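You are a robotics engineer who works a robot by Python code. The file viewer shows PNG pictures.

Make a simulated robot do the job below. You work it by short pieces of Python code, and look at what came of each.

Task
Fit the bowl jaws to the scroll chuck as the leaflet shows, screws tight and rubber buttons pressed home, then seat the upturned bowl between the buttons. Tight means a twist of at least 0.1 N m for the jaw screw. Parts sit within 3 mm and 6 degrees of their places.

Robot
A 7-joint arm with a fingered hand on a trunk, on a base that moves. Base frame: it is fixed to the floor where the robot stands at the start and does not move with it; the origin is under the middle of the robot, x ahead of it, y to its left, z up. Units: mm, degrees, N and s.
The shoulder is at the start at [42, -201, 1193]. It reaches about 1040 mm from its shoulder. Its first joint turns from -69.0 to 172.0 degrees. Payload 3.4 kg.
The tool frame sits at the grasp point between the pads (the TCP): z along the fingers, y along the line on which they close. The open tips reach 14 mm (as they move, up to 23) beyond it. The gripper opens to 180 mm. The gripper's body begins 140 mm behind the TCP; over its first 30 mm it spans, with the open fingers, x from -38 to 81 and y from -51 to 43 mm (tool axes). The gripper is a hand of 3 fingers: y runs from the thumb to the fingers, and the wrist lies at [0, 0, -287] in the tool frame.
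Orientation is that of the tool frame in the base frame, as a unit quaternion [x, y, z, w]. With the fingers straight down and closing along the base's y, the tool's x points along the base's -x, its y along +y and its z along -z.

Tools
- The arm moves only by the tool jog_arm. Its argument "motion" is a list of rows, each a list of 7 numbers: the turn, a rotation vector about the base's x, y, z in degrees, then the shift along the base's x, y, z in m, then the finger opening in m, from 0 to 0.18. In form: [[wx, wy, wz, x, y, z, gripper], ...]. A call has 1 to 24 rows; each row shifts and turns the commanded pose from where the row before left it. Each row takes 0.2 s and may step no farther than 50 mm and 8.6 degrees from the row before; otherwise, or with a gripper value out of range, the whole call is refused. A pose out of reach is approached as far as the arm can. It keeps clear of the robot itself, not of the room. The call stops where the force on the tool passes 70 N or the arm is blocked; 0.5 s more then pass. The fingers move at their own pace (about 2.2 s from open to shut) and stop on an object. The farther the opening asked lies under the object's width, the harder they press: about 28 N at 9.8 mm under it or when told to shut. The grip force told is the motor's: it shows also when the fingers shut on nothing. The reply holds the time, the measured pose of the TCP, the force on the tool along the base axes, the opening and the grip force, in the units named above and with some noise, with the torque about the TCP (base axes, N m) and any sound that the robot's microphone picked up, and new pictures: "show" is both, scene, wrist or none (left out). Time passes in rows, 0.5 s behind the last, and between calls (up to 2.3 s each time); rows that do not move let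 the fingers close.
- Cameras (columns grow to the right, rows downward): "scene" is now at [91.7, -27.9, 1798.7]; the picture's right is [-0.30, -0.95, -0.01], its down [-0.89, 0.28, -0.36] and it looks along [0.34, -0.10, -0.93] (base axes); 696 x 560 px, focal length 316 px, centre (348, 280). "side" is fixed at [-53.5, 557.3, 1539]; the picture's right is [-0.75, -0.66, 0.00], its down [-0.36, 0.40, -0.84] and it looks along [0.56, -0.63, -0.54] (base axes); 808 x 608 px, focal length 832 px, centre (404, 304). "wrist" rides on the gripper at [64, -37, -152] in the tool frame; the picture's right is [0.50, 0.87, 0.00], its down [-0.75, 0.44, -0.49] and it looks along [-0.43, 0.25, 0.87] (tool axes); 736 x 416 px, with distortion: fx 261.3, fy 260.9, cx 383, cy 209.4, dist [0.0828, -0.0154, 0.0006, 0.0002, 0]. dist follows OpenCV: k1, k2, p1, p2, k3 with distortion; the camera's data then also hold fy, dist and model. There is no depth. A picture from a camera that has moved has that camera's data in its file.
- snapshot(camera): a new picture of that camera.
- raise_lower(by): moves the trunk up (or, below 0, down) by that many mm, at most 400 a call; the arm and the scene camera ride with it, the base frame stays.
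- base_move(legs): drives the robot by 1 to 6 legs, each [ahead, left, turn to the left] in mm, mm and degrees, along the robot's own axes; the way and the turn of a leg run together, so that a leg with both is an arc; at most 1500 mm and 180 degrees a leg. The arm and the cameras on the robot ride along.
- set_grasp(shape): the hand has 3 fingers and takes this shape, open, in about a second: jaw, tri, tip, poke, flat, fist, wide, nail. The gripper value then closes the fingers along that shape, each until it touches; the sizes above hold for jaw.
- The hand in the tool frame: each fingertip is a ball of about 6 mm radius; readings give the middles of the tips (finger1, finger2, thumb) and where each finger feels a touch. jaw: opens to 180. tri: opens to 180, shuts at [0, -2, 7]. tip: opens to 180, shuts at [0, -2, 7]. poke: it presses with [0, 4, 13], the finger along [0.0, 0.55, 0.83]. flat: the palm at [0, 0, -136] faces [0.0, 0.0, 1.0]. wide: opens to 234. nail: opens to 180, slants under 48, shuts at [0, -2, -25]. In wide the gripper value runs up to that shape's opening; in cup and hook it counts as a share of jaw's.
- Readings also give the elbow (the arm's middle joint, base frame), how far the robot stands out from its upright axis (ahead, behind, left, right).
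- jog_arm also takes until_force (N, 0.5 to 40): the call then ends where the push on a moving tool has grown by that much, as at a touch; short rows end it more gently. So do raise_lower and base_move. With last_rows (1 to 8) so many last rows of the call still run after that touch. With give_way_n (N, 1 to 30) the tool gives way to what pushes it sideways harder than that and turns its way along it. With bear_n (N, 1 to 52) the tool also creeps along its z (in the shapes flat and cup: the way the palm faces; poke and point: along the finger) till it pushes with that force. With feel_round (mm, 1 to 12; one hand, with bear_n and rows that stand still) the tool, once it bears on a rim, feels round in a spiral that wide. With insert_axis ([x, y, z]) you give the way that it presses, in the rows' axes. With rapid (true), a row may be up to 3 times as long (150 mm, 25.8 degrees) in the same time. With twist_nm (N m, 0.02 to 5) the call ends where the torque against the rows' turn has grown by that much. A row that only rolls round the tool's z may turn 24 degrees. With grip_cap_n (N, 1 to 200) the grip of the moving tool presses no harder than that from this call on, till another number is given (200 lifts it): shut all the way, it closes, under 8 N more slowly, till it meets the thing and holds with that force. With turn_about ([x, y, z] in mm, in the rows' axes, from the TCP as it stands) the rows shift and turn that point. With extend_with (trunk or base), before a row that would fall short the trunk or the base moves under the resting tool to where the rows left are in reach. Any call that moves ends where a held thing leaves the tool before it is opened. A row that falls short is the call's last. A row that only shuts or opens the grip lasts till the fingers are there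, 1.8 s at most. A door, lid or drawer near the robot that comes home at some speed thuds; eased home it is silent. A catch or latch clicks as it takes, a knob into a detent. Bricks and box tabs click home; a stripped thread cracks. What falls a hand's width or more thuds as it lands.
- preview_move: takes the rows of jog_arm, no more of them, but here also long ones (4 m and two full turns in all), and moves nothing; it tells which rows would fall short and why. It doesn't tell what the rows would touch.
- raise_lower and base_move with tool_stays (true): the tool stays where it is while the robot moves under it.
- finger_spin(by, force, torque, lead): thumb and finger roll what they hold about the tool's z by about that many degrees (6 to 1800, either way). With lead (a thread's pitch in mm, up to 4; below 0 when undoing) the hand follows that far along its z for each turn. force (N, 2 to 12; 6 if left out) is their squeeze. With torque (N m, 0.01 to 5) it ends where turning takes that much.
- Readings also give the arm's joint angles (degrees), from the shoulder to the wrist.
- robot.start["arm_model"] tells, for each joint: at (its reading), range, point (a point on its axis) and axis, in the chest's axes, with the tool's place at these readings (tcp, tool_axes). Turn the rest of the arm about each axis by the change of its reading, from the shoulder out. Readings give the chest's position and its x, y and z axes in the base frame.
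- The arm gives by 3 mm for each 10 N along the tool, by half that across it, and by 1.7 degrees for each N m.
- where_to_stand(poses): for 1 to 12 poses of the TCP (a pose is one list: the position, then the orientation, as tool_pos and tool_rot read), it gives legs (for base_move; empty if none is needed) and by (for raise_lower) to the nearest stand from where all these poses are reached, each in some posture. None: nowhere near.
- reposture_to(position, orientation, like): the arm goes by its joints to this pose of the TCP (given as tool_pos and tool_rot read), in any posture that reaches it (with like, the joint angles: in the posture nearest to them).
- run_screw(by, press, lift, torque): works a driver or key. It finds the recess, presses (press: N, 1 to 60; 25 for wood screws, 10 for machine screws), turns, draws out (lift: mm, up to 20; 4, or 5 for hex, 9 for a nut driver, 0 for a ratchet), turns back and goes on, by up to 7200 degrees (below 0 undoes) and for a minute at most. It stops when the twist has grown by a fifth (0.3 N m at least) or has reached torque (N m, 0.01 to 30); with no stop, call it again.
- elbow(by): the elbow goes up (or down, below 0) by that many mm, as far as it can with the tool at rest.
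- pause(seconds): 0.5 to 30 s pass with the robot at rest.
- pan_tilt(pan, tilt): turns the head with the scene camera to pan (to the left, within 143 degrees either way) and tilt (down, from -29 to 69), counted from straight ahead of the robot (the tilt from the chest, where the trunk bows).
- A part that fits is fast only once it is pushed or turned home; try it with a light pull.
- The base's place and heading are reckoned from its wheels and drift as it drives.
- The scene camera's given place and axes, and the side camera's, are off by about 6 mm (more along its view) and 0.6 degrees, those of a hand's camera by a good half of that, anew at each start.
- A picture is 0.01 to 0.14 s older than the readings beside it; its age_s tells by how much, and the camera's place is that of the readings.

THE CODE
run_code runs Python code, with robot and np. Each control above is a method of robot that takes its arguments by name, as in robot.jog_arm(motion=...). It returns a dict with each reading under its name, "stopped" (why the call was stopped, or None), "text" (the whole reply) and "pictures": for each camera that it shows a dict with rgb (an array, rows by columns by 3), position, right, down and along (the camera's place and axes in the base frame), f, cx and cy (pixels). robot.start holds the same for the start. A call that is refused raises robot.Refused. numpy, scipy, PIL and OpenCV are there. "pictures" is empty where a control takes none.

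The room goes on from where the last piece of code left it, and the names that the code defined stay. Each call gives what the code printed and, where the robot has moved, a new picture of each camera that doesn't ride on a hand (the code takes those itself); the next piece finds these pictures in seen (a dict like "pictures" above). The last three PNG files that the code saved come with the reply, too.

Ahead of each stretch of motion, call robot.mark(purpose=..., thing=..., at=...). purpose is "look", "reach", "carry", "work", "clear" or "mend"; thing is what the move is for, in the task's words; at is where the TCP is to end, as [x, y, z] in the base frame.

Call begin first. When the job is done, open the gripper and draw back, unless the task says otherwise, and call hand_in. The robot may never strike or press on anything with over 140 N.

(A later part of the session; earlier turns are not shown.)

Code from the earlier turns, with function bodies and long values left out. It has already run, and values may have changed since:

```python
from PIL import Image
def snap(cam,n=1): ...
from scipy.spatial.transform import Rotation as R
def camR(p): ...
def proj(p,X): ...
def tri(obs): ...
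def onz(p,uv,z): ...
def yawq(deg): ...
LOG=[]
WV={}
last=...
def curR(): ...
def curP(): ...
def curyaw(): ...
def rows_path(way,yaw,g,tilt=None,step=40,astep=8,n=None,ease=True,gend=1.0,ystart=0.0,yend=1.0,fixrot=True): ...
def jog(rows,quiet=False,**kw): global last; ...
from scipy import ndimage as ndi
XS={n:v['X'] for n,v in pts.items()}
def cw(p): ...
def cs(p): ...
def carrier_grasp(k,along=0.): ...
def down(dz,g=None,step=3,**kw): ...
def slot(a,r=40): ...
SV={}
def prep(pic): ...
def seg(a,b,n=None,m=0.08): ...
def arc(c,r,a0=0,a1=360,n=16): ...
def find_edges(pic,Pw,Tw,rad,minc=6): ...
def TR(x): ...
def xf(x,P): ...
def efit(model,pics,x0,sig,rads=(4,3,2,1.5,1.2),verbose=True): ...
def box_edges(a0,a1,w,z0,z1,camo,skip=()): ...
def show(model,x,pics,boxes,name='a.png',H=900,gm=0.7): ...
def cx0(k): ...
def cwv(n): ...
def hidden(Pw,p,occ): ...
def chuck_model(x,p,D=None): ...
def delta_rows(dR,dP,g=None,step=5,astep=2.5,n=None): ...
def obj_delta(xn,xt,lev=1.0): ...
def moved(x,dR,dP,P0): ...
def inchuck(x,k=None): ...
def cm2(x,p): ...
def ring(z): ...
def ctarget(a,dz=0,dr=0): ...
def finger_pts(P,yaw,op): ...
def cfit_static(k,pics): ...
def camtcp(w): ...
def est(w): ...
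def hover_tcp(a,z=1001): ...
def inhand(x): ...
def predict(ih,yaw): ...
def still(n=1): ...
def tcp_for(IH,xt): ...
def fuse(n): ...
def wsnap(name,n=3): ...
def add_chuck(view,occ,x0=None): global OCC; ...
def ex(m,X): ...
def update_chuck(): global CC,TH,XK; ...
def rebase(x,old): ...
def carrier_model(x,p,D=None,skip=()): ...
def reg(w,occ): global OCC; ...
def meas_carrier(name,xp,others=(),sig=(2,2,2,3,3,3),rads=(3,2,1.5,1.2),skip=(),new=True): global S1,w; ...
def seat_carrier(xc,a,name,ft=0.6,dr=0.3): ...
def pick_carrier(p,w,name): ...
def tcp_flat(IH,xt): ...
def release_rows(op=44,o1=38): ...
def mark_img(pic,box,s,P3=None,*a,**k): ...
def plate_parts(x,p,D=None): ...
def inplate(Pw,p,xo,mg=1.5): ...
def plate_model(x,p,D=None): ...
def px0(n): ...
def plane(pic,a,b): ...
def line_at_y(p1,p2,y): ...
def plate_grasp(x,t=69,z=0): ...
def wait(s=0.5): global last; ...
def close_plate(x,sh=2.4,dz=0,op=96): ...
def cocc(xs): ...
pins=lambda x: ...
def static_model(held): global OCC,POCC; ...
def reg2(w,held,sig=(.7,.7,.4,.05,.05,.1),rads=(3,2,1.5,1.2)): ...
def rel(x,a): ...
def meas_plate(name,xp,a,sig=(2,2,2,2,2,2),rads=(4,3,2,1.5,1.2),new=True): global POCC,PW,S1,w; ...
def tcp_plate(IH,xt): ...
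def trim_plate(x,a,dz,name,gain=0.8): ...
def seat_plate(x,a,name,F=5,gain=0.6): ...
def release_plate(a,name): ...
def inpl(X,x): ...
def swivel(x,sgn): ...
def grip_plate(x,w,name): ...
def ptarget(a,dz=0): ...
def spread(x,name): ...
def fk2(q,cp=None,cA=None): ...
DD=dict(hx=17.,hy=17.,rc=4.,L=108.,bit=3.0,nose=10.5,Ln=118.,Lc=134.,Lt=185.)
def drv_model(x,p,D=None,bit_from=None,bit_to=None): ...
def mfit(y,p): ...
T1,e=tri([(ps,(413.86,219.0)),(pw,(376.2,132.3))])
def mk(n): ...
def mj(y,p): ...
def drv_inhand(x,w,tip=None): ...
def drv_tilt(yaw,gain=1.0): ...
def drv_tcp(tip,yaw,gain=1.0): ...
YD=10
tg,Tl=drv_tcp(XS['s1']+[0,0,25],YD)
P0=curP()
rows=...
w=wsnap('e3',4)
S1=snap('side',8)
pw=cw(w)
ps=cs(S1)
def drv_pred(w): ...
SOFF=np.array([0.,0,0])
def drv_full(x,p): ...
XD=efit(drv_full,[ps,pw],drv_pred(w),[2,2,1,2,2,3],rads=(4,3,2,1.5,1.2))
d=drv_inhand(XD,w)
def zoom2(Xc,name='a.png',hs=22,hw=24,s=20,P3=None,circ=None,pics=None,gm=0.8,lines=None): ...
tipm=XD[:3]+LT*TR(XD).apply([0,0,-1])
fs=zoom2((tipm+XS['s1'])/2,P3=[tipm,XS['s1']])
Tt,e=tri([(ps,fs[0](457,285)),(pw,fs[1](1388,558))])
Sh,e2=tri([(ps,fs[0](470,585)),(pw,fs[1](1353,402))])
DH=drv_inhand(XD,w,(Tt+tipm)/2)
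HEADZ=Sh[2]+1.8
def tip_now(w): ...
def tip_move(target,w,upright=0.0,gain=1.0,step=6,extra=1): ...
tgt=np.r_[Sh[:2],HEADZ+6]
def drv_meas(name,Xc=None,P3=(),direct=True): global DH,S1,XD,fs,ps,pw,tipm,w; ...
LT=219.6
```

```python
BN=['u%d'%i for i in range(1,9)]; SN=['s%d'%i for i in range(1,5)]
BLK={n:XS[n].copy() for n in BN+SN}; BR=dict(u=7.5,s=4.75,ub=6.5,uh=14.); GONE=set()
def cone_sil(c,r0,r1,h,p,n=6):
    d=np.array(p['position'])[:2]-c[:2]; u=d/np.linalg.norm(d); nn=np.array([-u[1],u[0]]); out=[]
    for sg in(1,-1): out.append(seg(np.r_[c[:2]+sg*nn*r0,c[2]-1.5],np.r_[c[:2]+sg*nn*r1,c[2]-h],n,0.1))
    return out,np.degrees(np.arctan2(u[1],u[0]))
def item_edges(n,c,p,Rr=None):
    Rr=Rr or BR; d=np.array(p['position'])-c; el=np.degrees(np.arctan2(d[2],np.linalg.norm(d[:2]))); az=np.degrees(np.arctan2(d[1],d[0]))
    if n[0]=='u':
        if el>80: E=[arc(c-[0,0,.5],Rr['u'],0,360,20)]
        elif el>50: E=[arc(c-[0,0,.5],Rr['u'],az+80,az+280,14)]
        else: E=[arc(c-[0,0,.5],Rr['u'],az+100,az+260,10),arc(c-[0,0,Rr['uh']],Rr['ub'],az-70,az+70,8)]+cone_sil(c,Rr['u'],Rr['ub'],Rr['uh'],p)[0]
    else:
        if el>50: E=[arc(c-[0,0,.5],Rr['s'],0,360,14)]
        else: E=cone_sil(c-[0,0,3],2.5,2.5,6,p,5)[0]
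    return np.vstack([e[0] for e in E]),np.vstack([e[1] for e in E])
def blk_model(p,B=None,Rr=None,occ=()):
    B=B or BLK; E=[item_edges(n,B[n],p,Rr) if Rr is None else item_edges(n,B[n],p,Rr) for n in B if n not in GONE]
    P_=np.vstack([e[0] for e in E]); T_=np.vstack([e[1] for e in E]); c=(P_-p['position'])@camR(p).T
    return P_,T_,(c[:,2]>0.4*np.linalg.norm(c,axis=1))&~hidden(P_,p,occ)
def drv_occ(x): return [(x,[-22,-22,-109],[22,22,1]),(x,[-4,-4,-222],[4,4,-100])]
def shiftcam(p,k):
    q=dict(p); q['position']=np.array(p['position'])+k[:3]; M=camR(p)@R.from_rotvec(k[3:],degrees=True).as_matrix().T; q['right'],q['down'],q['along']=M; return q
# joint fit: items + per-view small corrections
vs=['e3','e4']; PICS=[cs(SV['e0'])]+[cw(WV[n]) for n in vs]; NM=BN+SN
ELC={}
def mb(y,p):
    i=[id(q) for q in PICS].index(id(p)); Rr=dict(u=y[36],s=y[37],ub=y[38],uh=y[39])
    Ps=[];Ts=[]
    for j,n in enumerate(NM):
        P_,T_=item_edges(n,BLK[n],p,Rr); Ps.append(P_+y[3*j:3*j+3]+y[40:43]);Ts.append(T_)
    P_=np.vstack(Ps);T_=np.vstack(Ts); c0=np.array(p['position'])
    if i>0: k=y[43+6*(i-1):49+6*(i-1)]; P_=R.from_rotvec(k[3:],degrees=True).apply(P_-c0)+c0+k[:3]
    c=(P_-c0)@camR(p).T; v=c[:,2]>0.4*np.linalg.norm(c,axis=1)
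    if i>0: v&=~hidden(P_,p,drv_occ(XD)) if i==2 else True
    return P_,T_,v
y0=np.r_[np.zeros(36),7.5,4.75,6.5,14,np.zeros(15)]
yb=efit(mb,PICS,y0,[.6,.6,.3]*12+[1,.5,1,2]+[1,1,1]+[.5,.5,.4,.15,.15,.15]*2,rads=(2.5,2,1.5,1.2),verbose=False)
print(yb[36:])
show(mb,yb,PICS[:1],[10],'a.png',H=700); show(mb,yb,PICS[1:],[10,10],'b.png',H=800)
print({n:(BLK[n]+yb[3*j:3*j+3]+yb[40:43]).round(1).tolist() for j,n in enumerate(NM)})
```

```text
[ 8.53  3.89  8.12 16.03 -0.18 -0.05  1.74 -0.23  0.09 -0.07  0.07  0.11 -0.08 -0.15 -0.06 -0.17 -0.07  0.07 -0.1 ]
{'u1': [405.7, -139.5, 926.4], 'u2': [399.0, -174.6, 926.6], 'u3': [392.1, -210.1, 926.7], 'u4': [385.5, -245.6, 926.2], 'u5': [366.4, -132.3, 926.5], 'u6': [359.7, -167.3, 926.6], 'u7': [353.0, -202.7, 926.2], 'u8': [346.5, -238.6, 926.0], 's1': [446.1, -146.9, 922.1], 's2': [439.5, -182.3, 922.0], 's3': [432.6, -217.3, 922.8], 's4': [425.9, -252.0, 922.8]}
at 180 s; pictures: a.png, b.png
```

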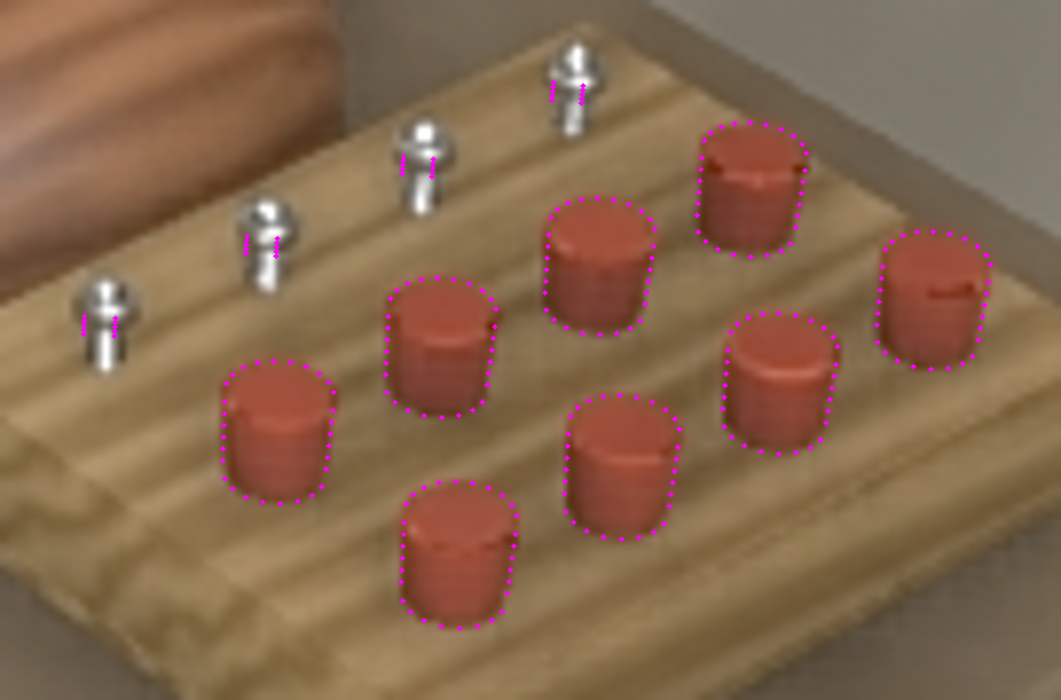

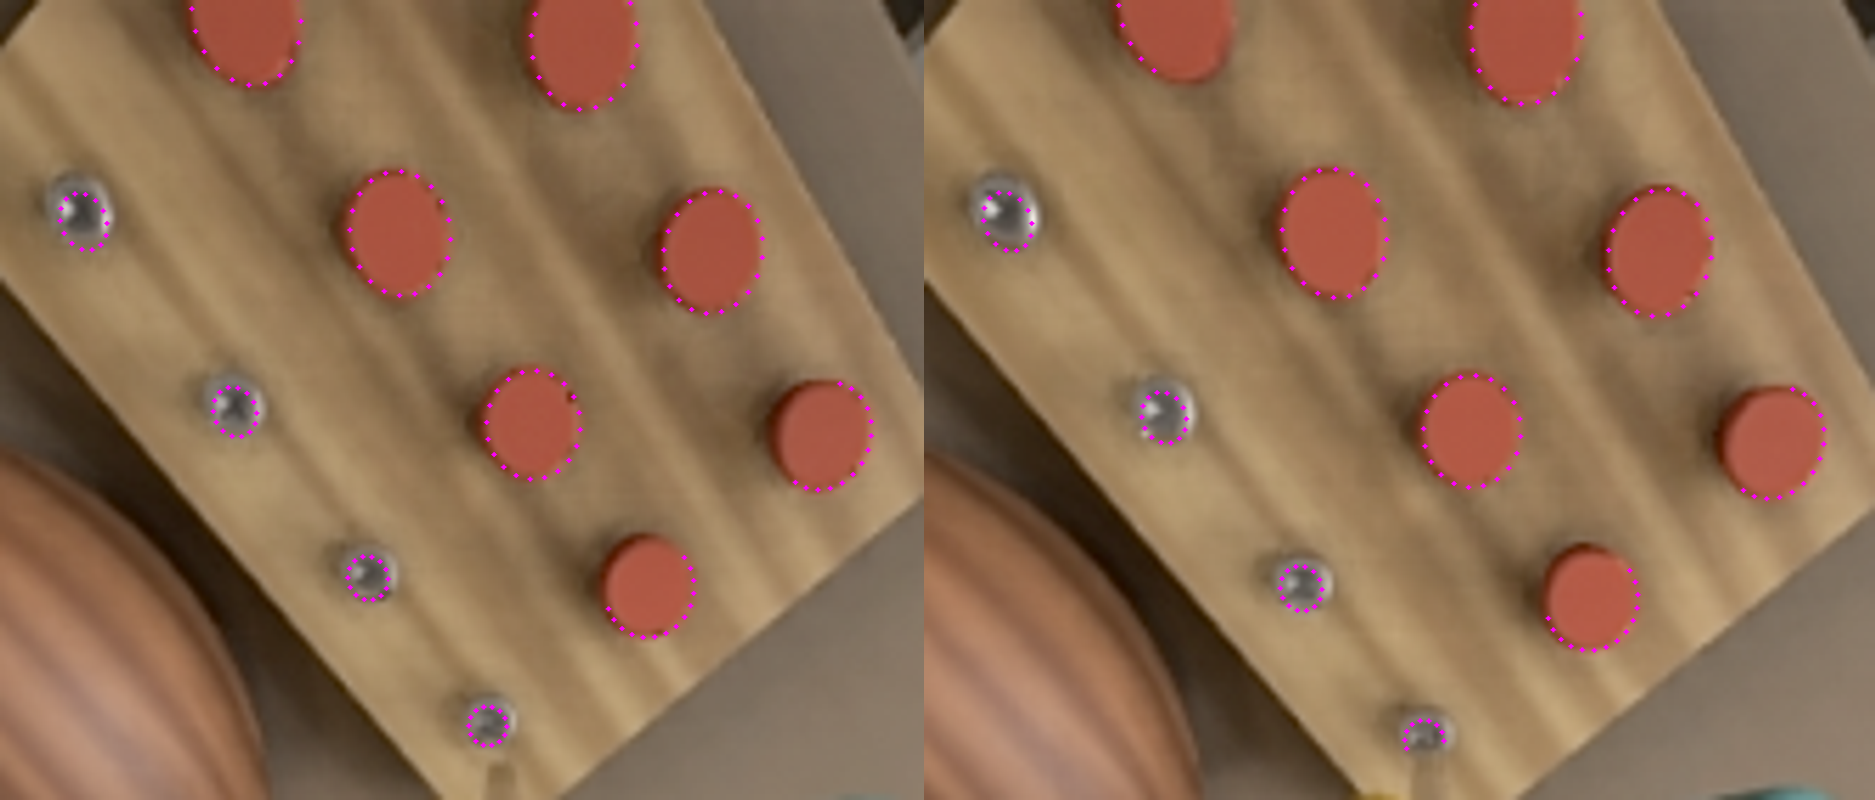

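```python
for j,n in enumerate(NM):
    if n[0]=='u': BLK[n]=BLK[n]+yb[3*j:3*j+3]+yb[40:43]
    else: BLK[n]=np.r_[XS[n][:2]+[-.15,-.1],923.0]
BR.update(u=8.53,ub=8.1,uh=16.0,s=5.2)
def regblk(w,occ=(),sig=(.6,.6,.4,.15,.15,.15),rads=(3,2,1.5,1.2)):
    p=cw(w); P_,T_,v=blk_model(p,{n:BLK[n] for n in BN},occ=occ); c0=np.array(p['position'])
    m=lambda x,p_:(R.from_rotvec(x[3:],degrees=True).apply(P_-c0)+c0+x[:3],T_,v)
    k=efit(m,[p],np.zeros(6),sig,rads=rads,verbose=False)
    q=dict(p); q['position']=c0-k[:3]; M=camR(p)@R.from_rotvec(k[3:],degrees=True).as_matrix(); q['right'],q['down'],q['along']=M
    return q,-k
def drv_meas(name,Xt,where='block',new=True,P3=(),circ=None):
    global w,S1,pw,ps,XD,DH,tipm,fs
    if new: w=wsnap(name,4); S1=snap('side',8); SV[name]=S1
    ps=cs(S1); xp=drv_pred(w)
    pw,k=regblk(w,drv_occ(xp)) if where=='block' else regpl(w,drv_occ(xp))
    XD=efit(drv_full,[ps,pw],xp,[2,2,1,2,2,3],rads=(4,3,2,1.5,1.2),verbose=False)
    DH=drv_inhand(XD,w); tipm=tip_now(w); print('view',k,'\ndriver',XD,'in hand',DH['tip'],DH['top'],'\ntip',tipm,'tip-target',tipm-Xt)
    fs=zoom2((tipm+Xt)/2,P3=[tipm,Xt,*P3],circ=circ)
drv_meas('e4',BLK['s1'],new=False)
jog(tip_move(BLK['s1']+[0,0,5],w,upright=0.0,gain=0.75,extra=2))
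drv_meas('e5',BLK['s1'])
```

```text
view [ 0.24  0.13  0.25  0.06 -0.08  0.19] 
driver [ 444.09 -145.04 1148.33   -0.28   -0.57   10.39] in hand [ -0.44  -1.63 140.92] [ -0.77   3.18 -78.63] 
tip [ 446.43 -145.7   928.75] tip-target [1.45 0.94 5.75]
tool_pos: [442.8, -147.8, 1069.1] | contact_force: [-0.7, -0.1, -3.2] | wrist_torque: [0.0, 0.0, 0.02] | opening: 43.7 | finger_force: 28.6 | fingertips: [[24.0, 15.6, 5.5], [-23.9, 15.2, 5.2], [-0.2, -23.1, 6.0]] | joint angles: [97.5, 57.5, -93.2, 118.6, -85.6, 89.6, 141.1] | rpy [ 0.98 -0.66  9.86]
   >> mean force: [0.1, 0.48, -2.91] / touch: [[20.6, 14.3, 5.8], [-21.3, 14.7, 5.4], [-0.5, -20.0, 5.8]] / joints allow a turn about the tool's z of: [30.0, -310.0]
view [ 0.6  -0.1   0.01 -0.04 -0.18  0.37] 
driver [ 443.25 -146.85 1147.8     0.27   -0.67   10.61] in hand [ -1.1   -0.61 140.9 ] [ -1.09   2.09 -78.69] 
tip [ 445.58 -145.38  928.22] tip-target [0.59 1.26 5.22]
at 181 s; pictures: scene, side, a.png
```

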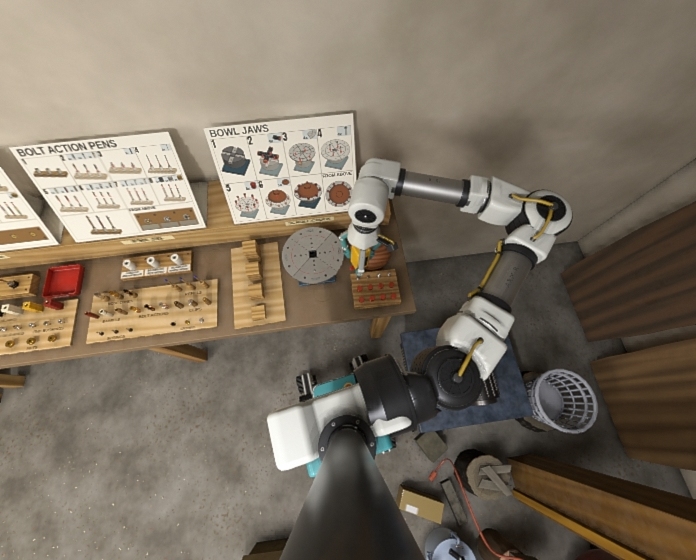

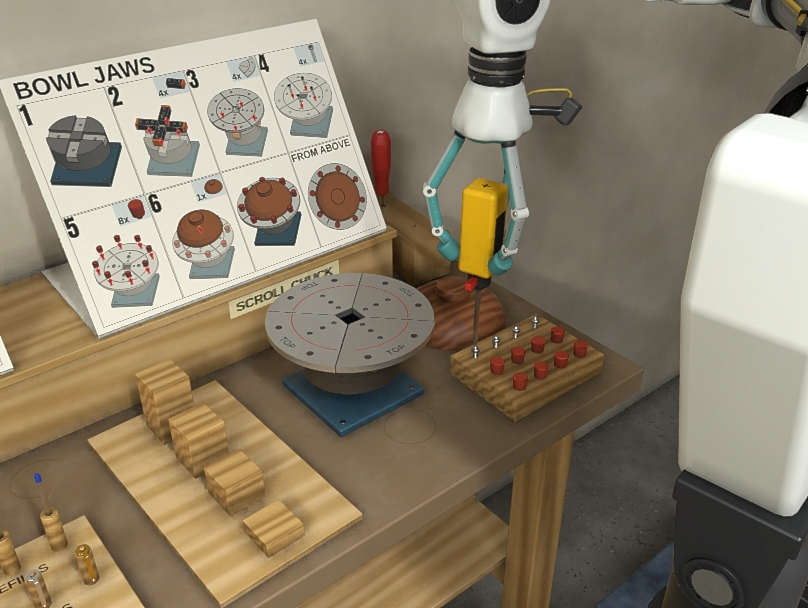

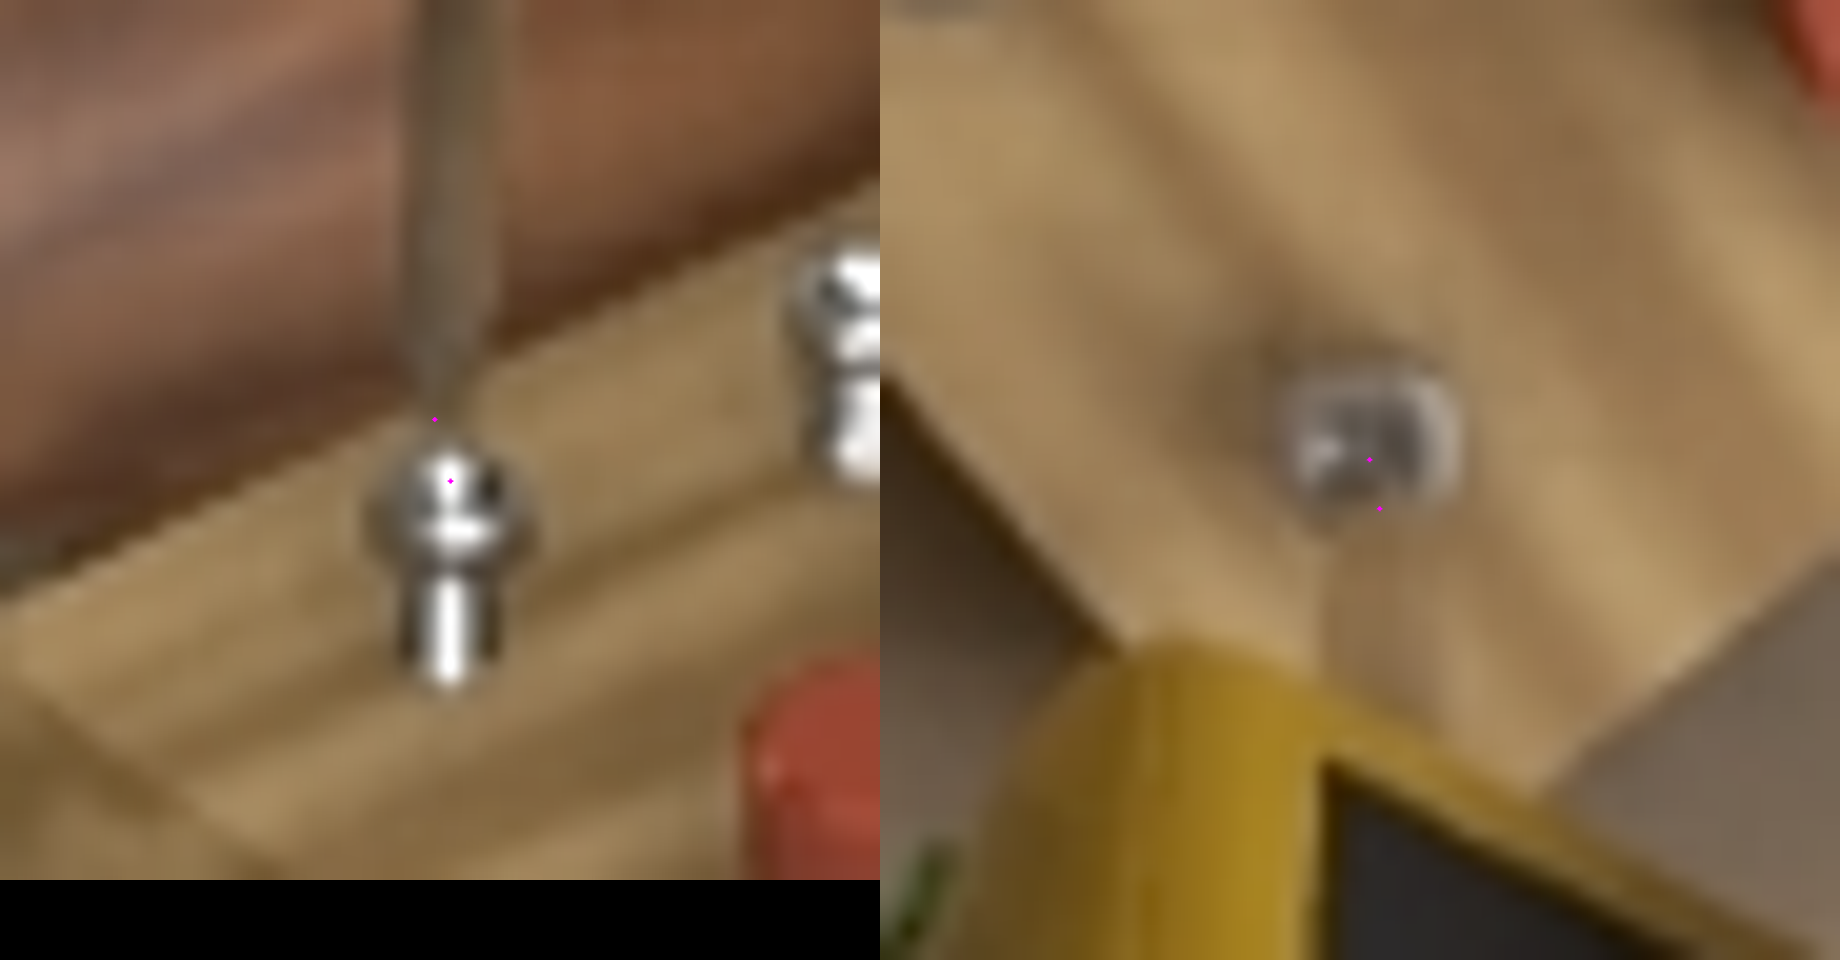

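```python
def rs(**k):
    global last
    r=robot.run_screw(**k); last=r; LOG.append({k_:v for k_,v in r.items() if k_!='pictures'}); print(r['text']); return r
robot.mark(purpose='work',thing='jaw screw, picked up on the magnetic bit',at=[float(curP()[0]),float(curP()[1]),1081.])
r=rs(by=360,press=6,lift=20)
drv_meas('e6',BLK['s1'])
```

```text
clock: 241.9
tool_pos: [444.6, -147.7, 1100.0]
tool_rot: [-0.086, 0.996, 0.02, 0.004]
contact_force: [0.5, -0.2, -3.2]
mean force: [-0.04, -0.02, -3.09]
wrist_torque: [0.0, -0.01, -0.03]
opening: 44.5
finger_force: 27.8
shape: jaw
fingertips: [[24.2, 13.2, 5.6], [-25.3, 14.0, 6.0], [0.2, -22.1, 4.1]]
touch: [[20.8, 13.1, 5.9], [-20.8, 13.7, 5.7], [0.2, -18.6, 4.7]]
joint angles: [97.4, 58.4, -88.3, 117.7, -82.6, 93.0, 139.9]
elbow: [290.3, -478.3, 1355.8]
trunk travel left (down, up): [-432.0, 111.0]
robot x, y, heading: [39.4, 33.9, -0.1]
stands out: [508.0, 287.0, 267.0, 590.0]
chest position: [46.2, 27.8, 1326.6]
chest axes: [[0.9999, 0.0003, -0.0101], [-0.0003, 1.0, 0.0049], [0.0101, -0.0049, 0.9999]]
head pan, tilt: [-17.4, 68.8]
turned: 0.0
stopped: nothing hangs on the bit
view [ 0.17 -0.23  0.54 -0.09 -0.04  0.04] 
driver [ 445.71 -146.99 1178.68   -0.63    0.06   16.47] in hand [  0.5   -6.98 140.97] [ -1.96   4.04 -78.34] 
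tip [ 446.16 -149.37  959.1 ] tip-target [ 1.18 -2.72 36.1 ]
at 242 s; pictures: scene, side, a.png
```

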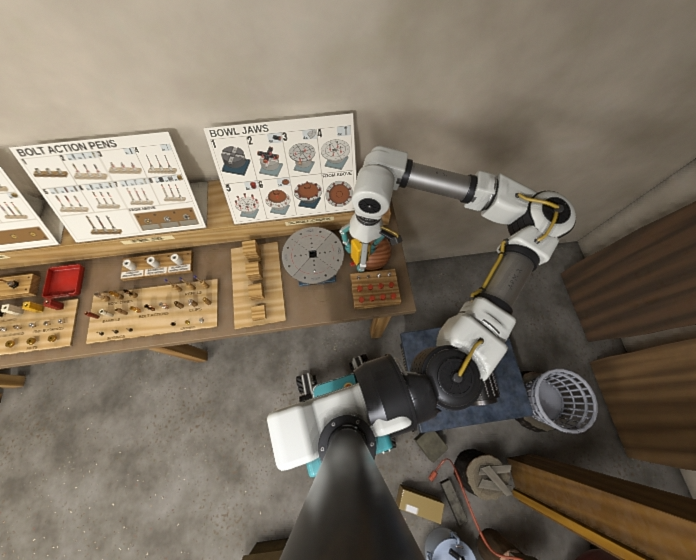

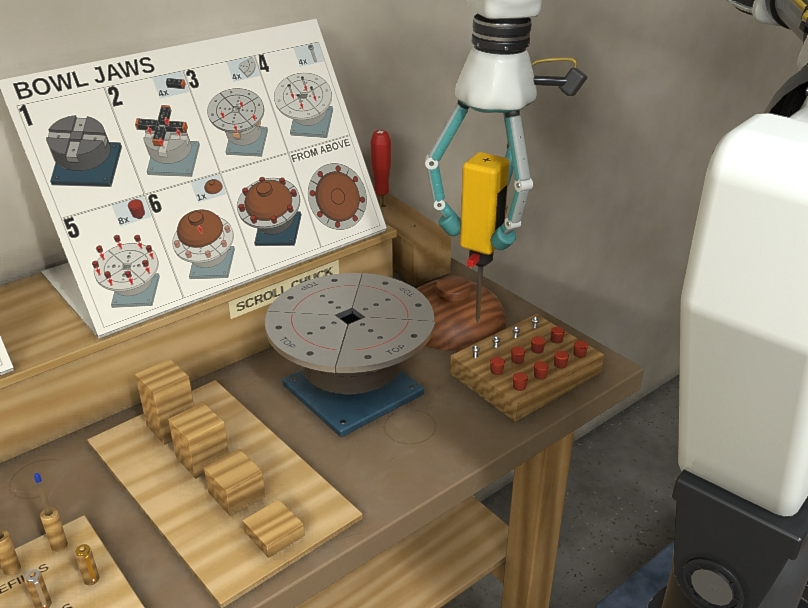

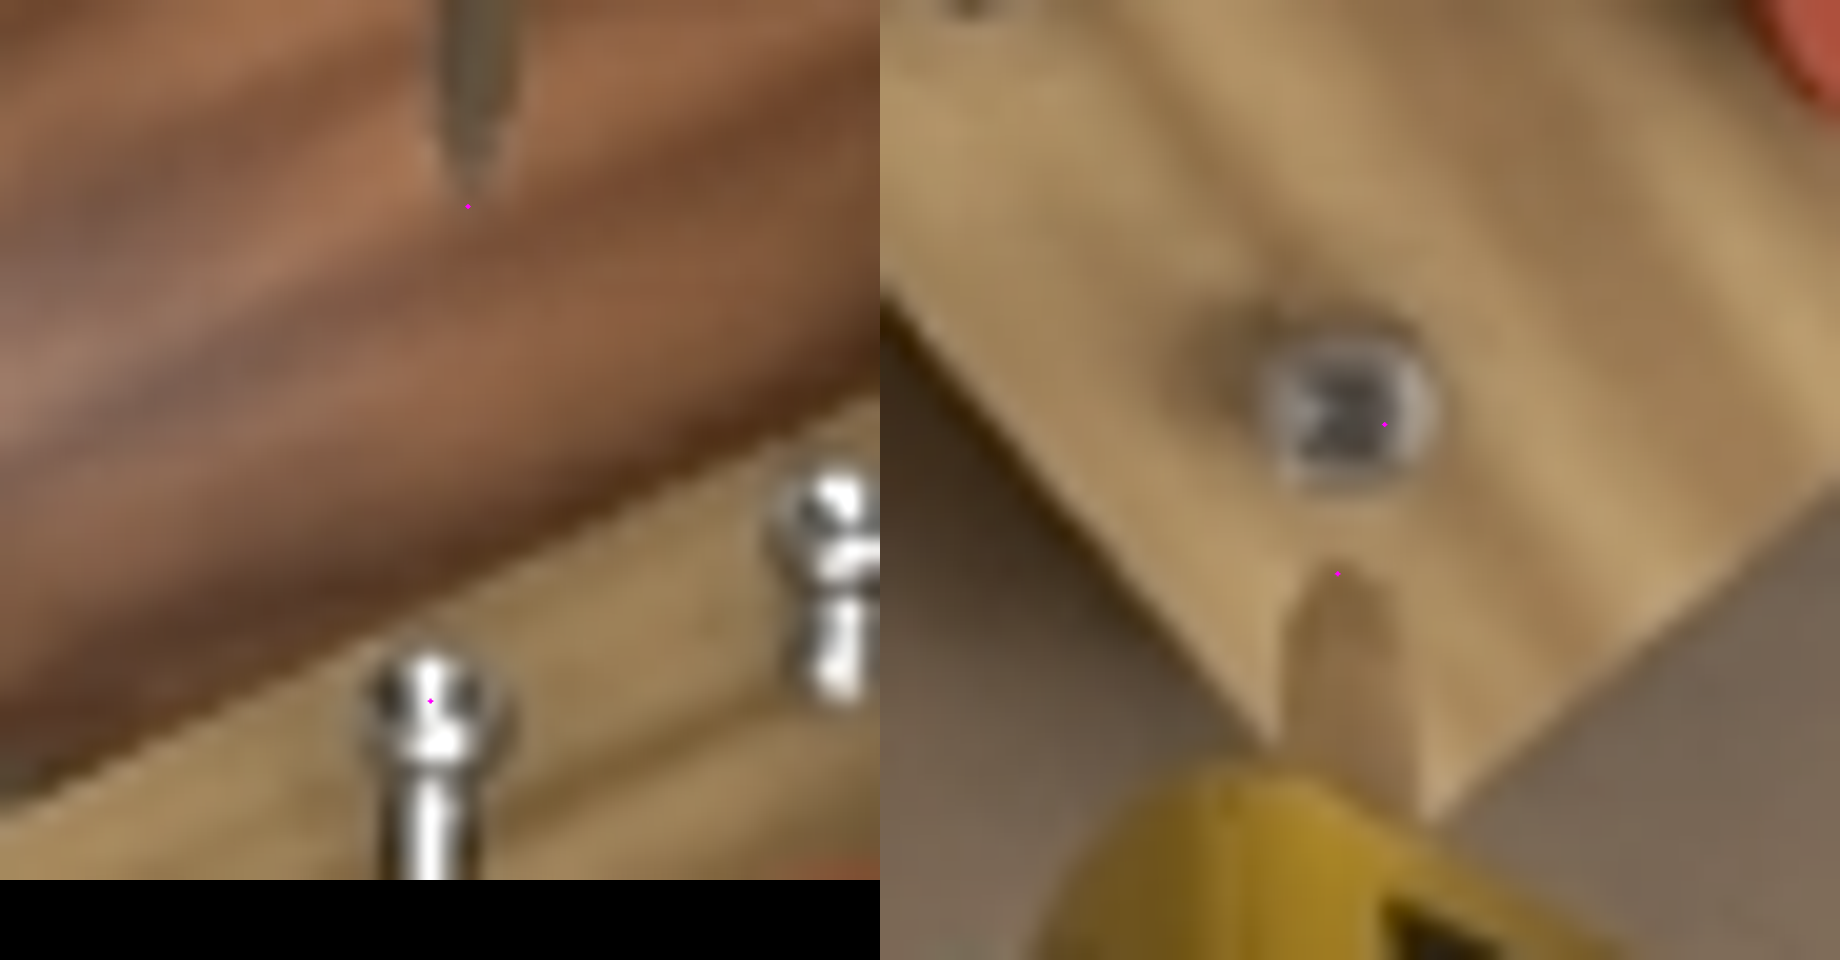

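```python
show(drv_full,XD,[ps,pw],[45,50],'a.png',H=1000)
Sh,e2=tri([(ps,fs[0](438,700)),(pw,fs[1](1350,415))]); print(Sh,e2,BLK['s1'],curR().as_euler('xyz',degrees=True),curyaw())
w8=wsnap('e6b',12); S8=snap('side',16)
mark_img(cs(S8),(462,310,545,365),16,None,'b.png',gamma=.9)
mark_img(cw(w8),(295,20,400,140),9,None,'c.png',gamma=.9);
```

```text
[ 445.95 -148.5   921.69] [0.2, 0.2] [ 444.98 -146.64  923.  ] [ 177.76    0.65 -170.14] 9.857165823346026
at 242 s; pictures: a.png, b.png, c.png
```

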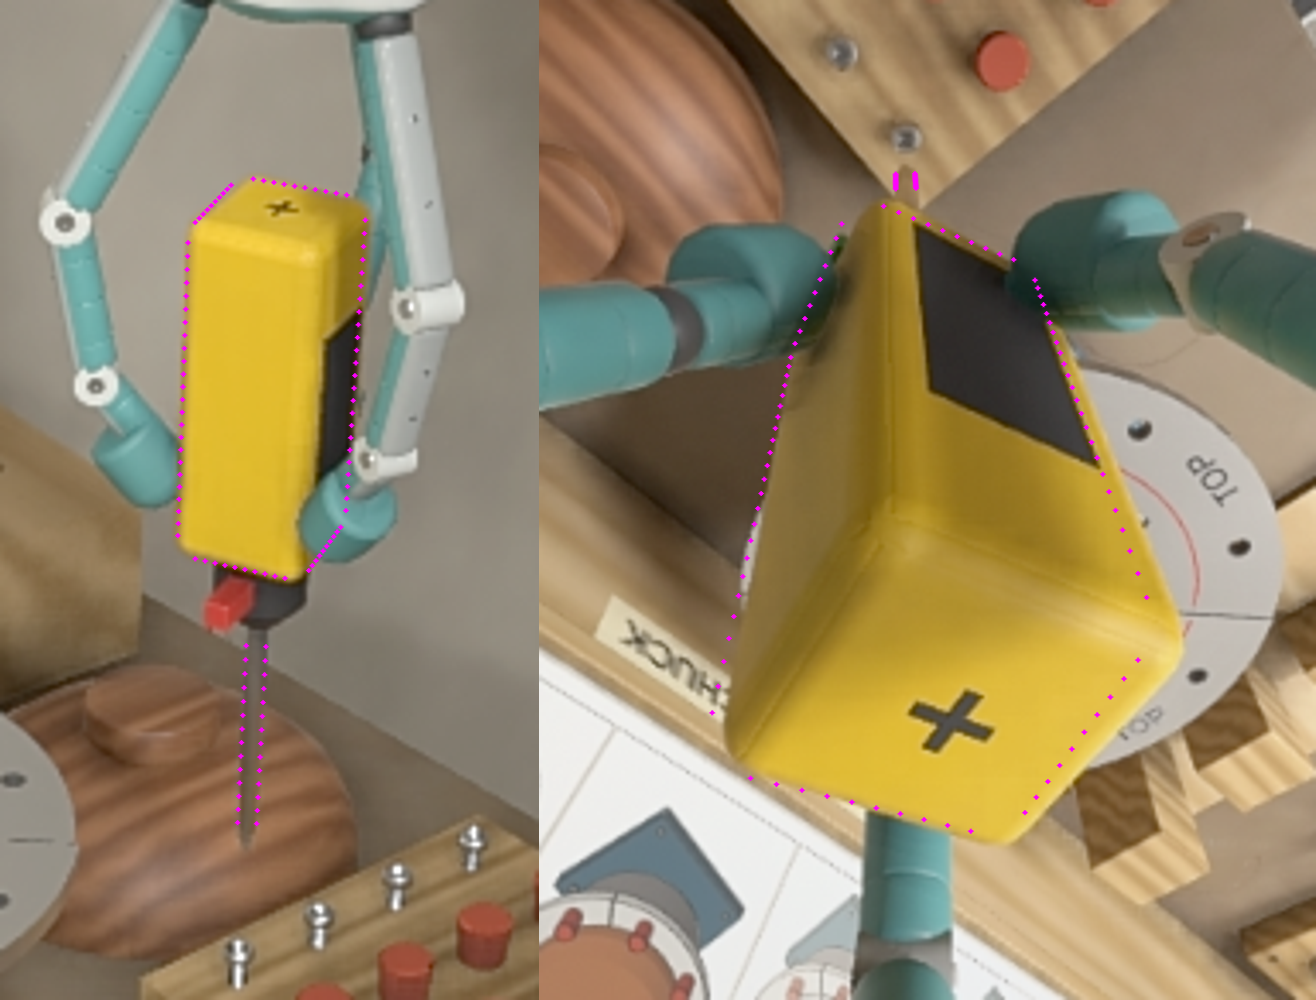

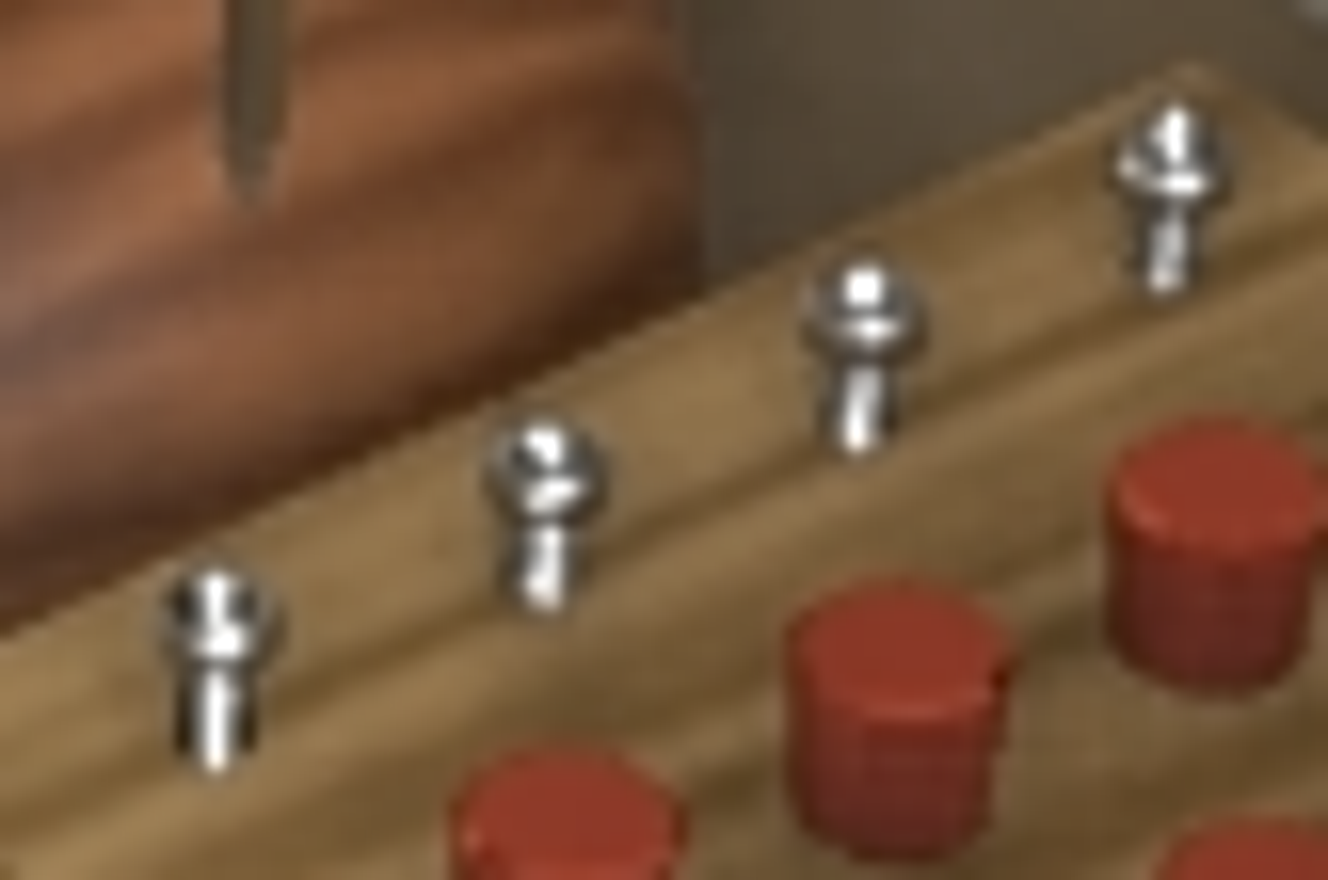

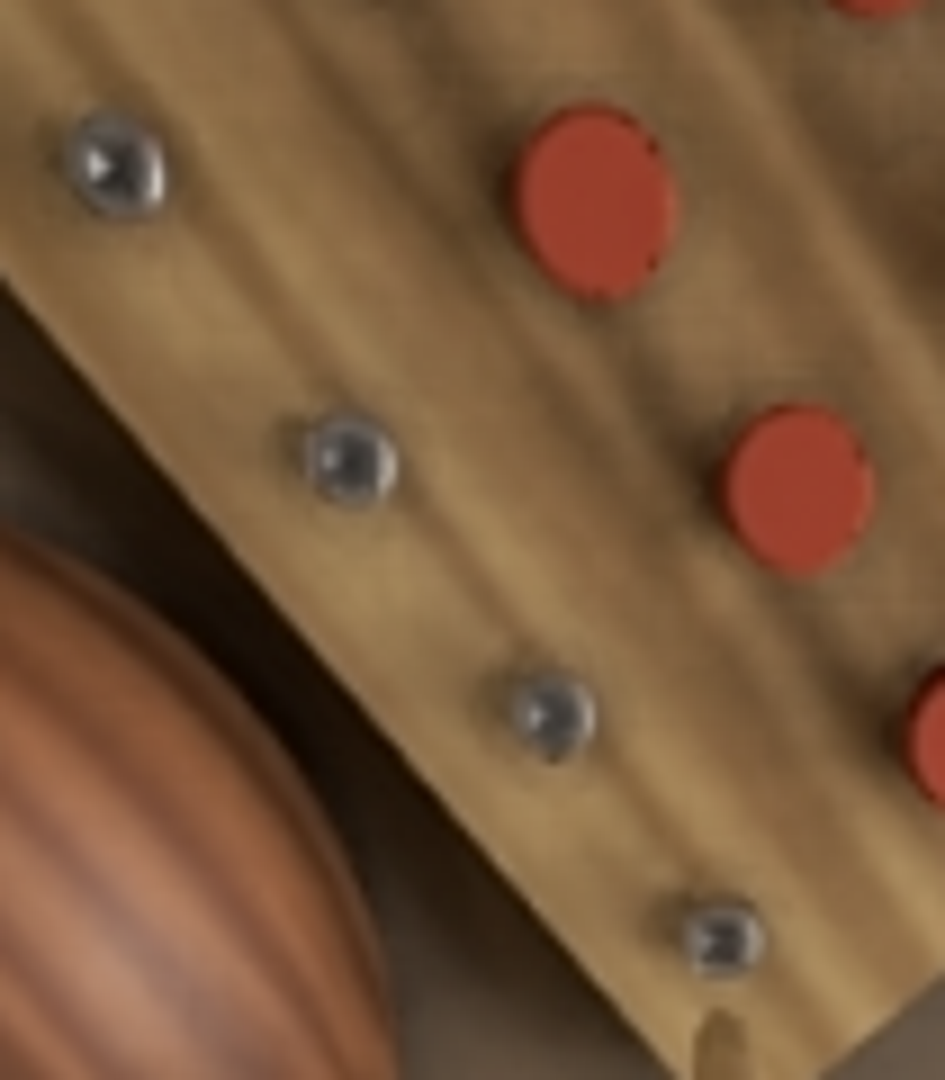

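```python
def drv_fit(w,pw,ps,xp):
    best=None
    for rads,dx in (((4,3,2,1.5,1.2),0),((14,10,7,5,4,3,2,1.5,1.2),0)):
        x=efit(drv_full,[ps,pw],xp,[3,3,1,2,2,1.5],rads=rads,verbose=False)
        sc=0
        for p in (ps,pw):
            P_,T_,v=drv_full(x,p); q,nn,ok=find_edges(p,P_,T_,1.2); d=np.abs(((proj(p,P_)-q)*nn).sum(1)); sc+=((d<0.7)&ok).sum()
        if best is None or sc>best[0]: best=(sc,x)
    return best[1],best[0]
xp=drv_pred(w); xp[5]=10.3
XD,sc=drv_fit(w,pw,ps,xp); DH=drv_inhand(XD,w); print(XD,sc,DH['tip'],DH['top'],tip_now(w))
show(drv_full,XD,[ps,pw],[45,50],'a.png',H=1000)
def drv_meas(name,Xt,where='block',new=True,P3=(),circ=None,zoom='a.png'):
    global w,S1,pw,ps,XD,DH,tipm,fs
    if new: w=wsnap(name,4); S1=snap('side',8); SV[name]=S1
    ps=cs(S1); xp=drv_pred(w)
    pw,k=regblk(w,drv_occ(xp)) if where=='block' else regpl(w,drv_occ(xp))
    XD,sc=drv_fit(w,pw,ps,xp)
    DH=drv_inhand(XD,w); tipm=tip_now(w); print('view',k,'\ndriver',XD,'score',sc,'in hand',DH['tip'],DH['top'],'\ntip',tipm,'tip-target',tipm-Xt)
    fs=zoom2((tipm+Xt)/2,zoom,P3=[tipm,Xt,*P3],circ=circ)
```

```text
[ 445.65 -146.92 1178.78   -0.65    0.04   16.63] 125 [  0.47  -6.96 140.88] [ -1.92   4.12 -78.43] [ 446.2  -149.35  959.19]
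at 242 s; pictures: a.png
```

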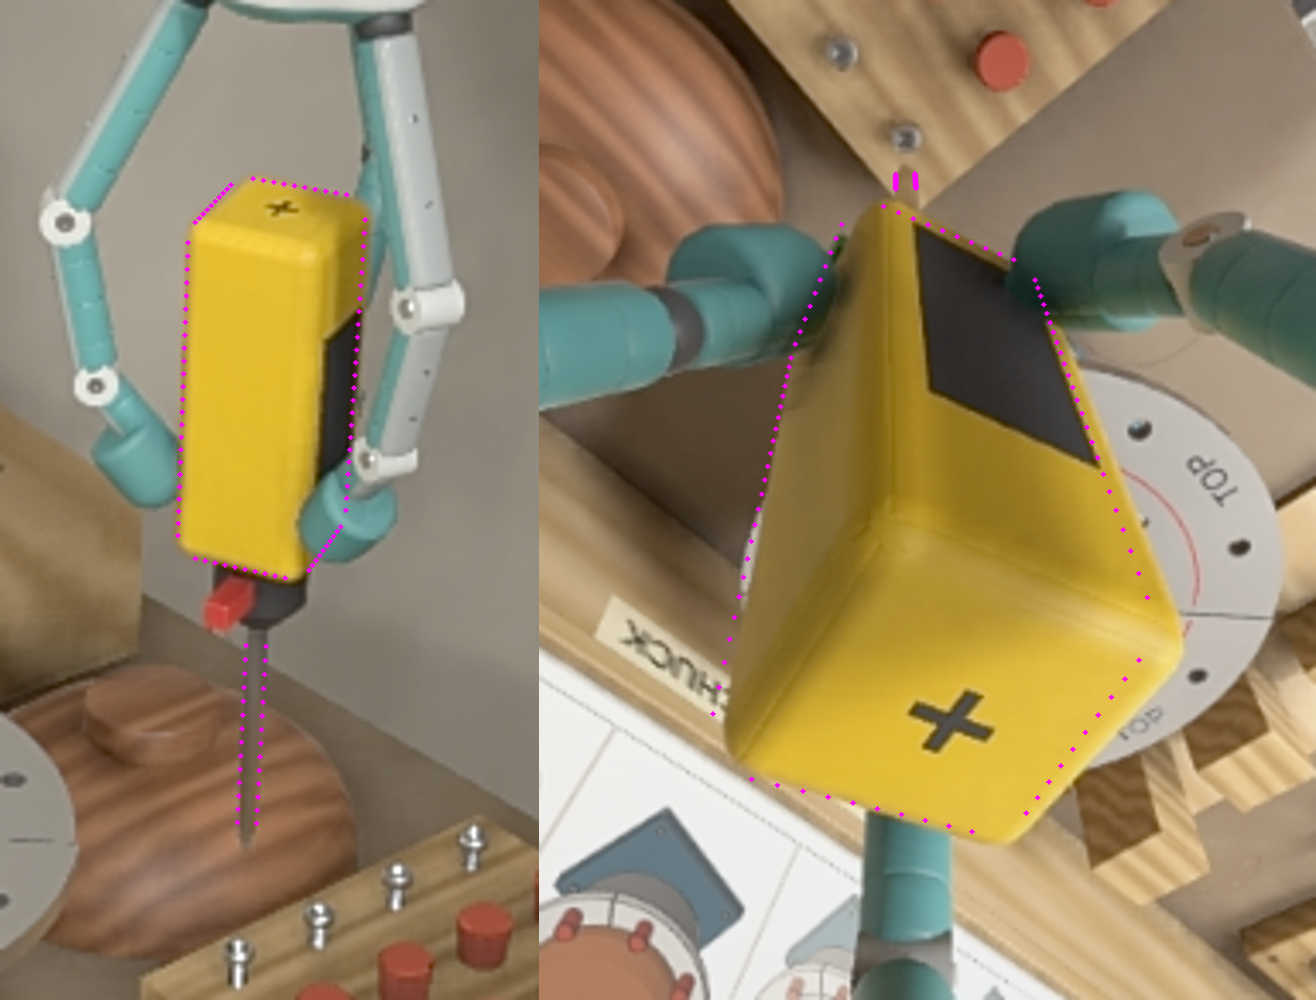

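```python
def top_from_cross(pw,xp):
    uv=proj(pw,xp[:3]); u0,v0=int(uv[0])-50,int(uv[1])-45; a=pw['rgb'][v0:v0+90,u0:u0+100].astype(float)
    yel=(a[...,0]-a[...,2])>55; holes=ndi.binary_fill_holes(yel)&~yel; lab,n=ndi.label(holes)
    if n==0: return xp[:3]
    k=1+np.argmax(ndi.sum(holes,lab,range(1,n+1))); c=ndi.center_of_mass(lab==k)
    return onz(pw,(u0+c[1]+.5,v0+c[0]+.5),xp[2])
def pose_from(top,tip,yaw):
    a=R.from_euler('z',-yaw,degrees=True).apply((top-tip)/np.linalg.norm(top-tip))
    return np.r_[top,-np.degrees(np.arcsin(a[1])),np.degrees(np.arcsin(a[0])),yaw]
def drv_fit(w,pw,ps,xp):
    top=top_from_cross(pw,xp); tip=xp[:3]+LT*TR(xp).apply([0,0,-1]); yaw=curyaw()+0.5
    g=xp[:3]+85*TR(xp).apply([0,0,-1]); best=None
    for x0,rads in ((pose_from(top,tip,yaw),(4,3,2,1.5,1.2)),(pose_from(top,g,yaw),(6,4,3,2,1.5,1.2))):
        x=efit(drv_full,[ps,pw],x0,[1,1,1,2,2,1.5],rads=rads,verbose=False); sc=0
        for p in (ps,pw):
            P_,T_,v=drv_full(x,p); q,nn,ok=find_edges(p,P_,T_,1.2); d=np.abs(((proj(p,P_)-q)*nn).sum(1)); sc+=((d<0.7)&ok).sum()
        if best is None or sc>best[0]: best=(sc,x)
    return best[1],best[0]
XD,sc=drv_fit(w,pw,ps,drv_pred(w)); DH=drv_inhand(XD,w); print(XD,sc,DH['tip'],DH['top'],tip_now(w))
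show(drv_full,XD,[ps,pw],[45,50],'a.png',H=1000)
```

```text
[ 443.86 -144.85 1179.85   -1.37   -0.33   10.93] 167 [  0.62  -7.31 139.74] [ -0.52   6.5  -79.42] [ 446.1  -149.77  960.32]
at 242 s; pictures: a.png
```

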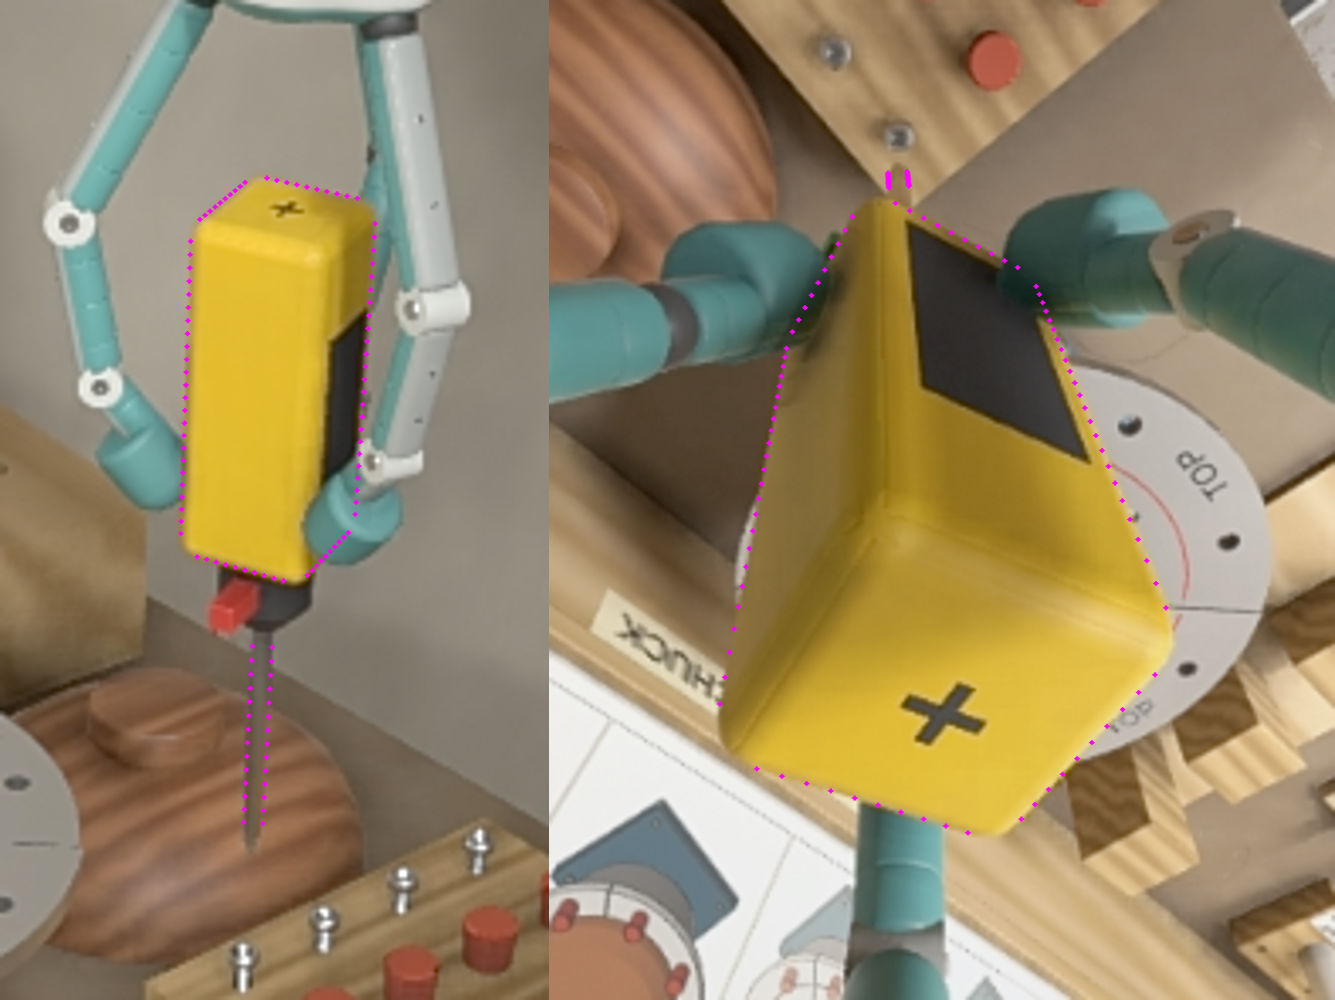

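```python
BLK['s1']=np.array([446.0,-148.5,923.2])
robot.mark(purpose='mend',thing='jaw screw, picked up on the magnetic bit',at=[446.,-141.,1060.])
jog(tip_move(BLK['s1']+[0,0,4],w,upright=1.0,gain=1.0,step=7,extra=2))
drv_meas('e7',BLK['s1'])
```

```text
tool_pos: [444.2, -150.1, 1068.9] | contact_force: [-0.4, 0.2, -3.5] | wrist_torque: [0.0, 0.04, 0.0] | opening: 44.5 | finger_force: 28.5 | fingertips: [[24.2, 13.2, 5.6], [-25.3, 14.0, 6.0], [0.2, -22.1, 4.1]] | joint angles: [93.9, 59.6, -89.4, 118.0, -85.1, 89.5, 138.6] | rpy [ 3.52 -0.53  9.74]
   >> mean force: [0.17, -0.24, -3.06] / touch: [[20.7, 12.5, 6.1], [-20.7, 14.0, 5.9], [0.2, -18.2, 4.9]] / joints allow a turn about the tool's z of: [30.0, -310.0]
view [ 0.33 -0.23  0.07 -0.12 -0.11  0.06] 
driver [ 444.65 -147.7  1148.18   -0.13   -0.42   10.58] score 169 in hand [ -0.71  -6.85 140.46] [ -1.11   7.1  -78.69] 
tip [ 446.34 -147.88  928.59] tip-target [0.34 0.62 5.39]
at 243 s; pictures: scene, side, a.png
```

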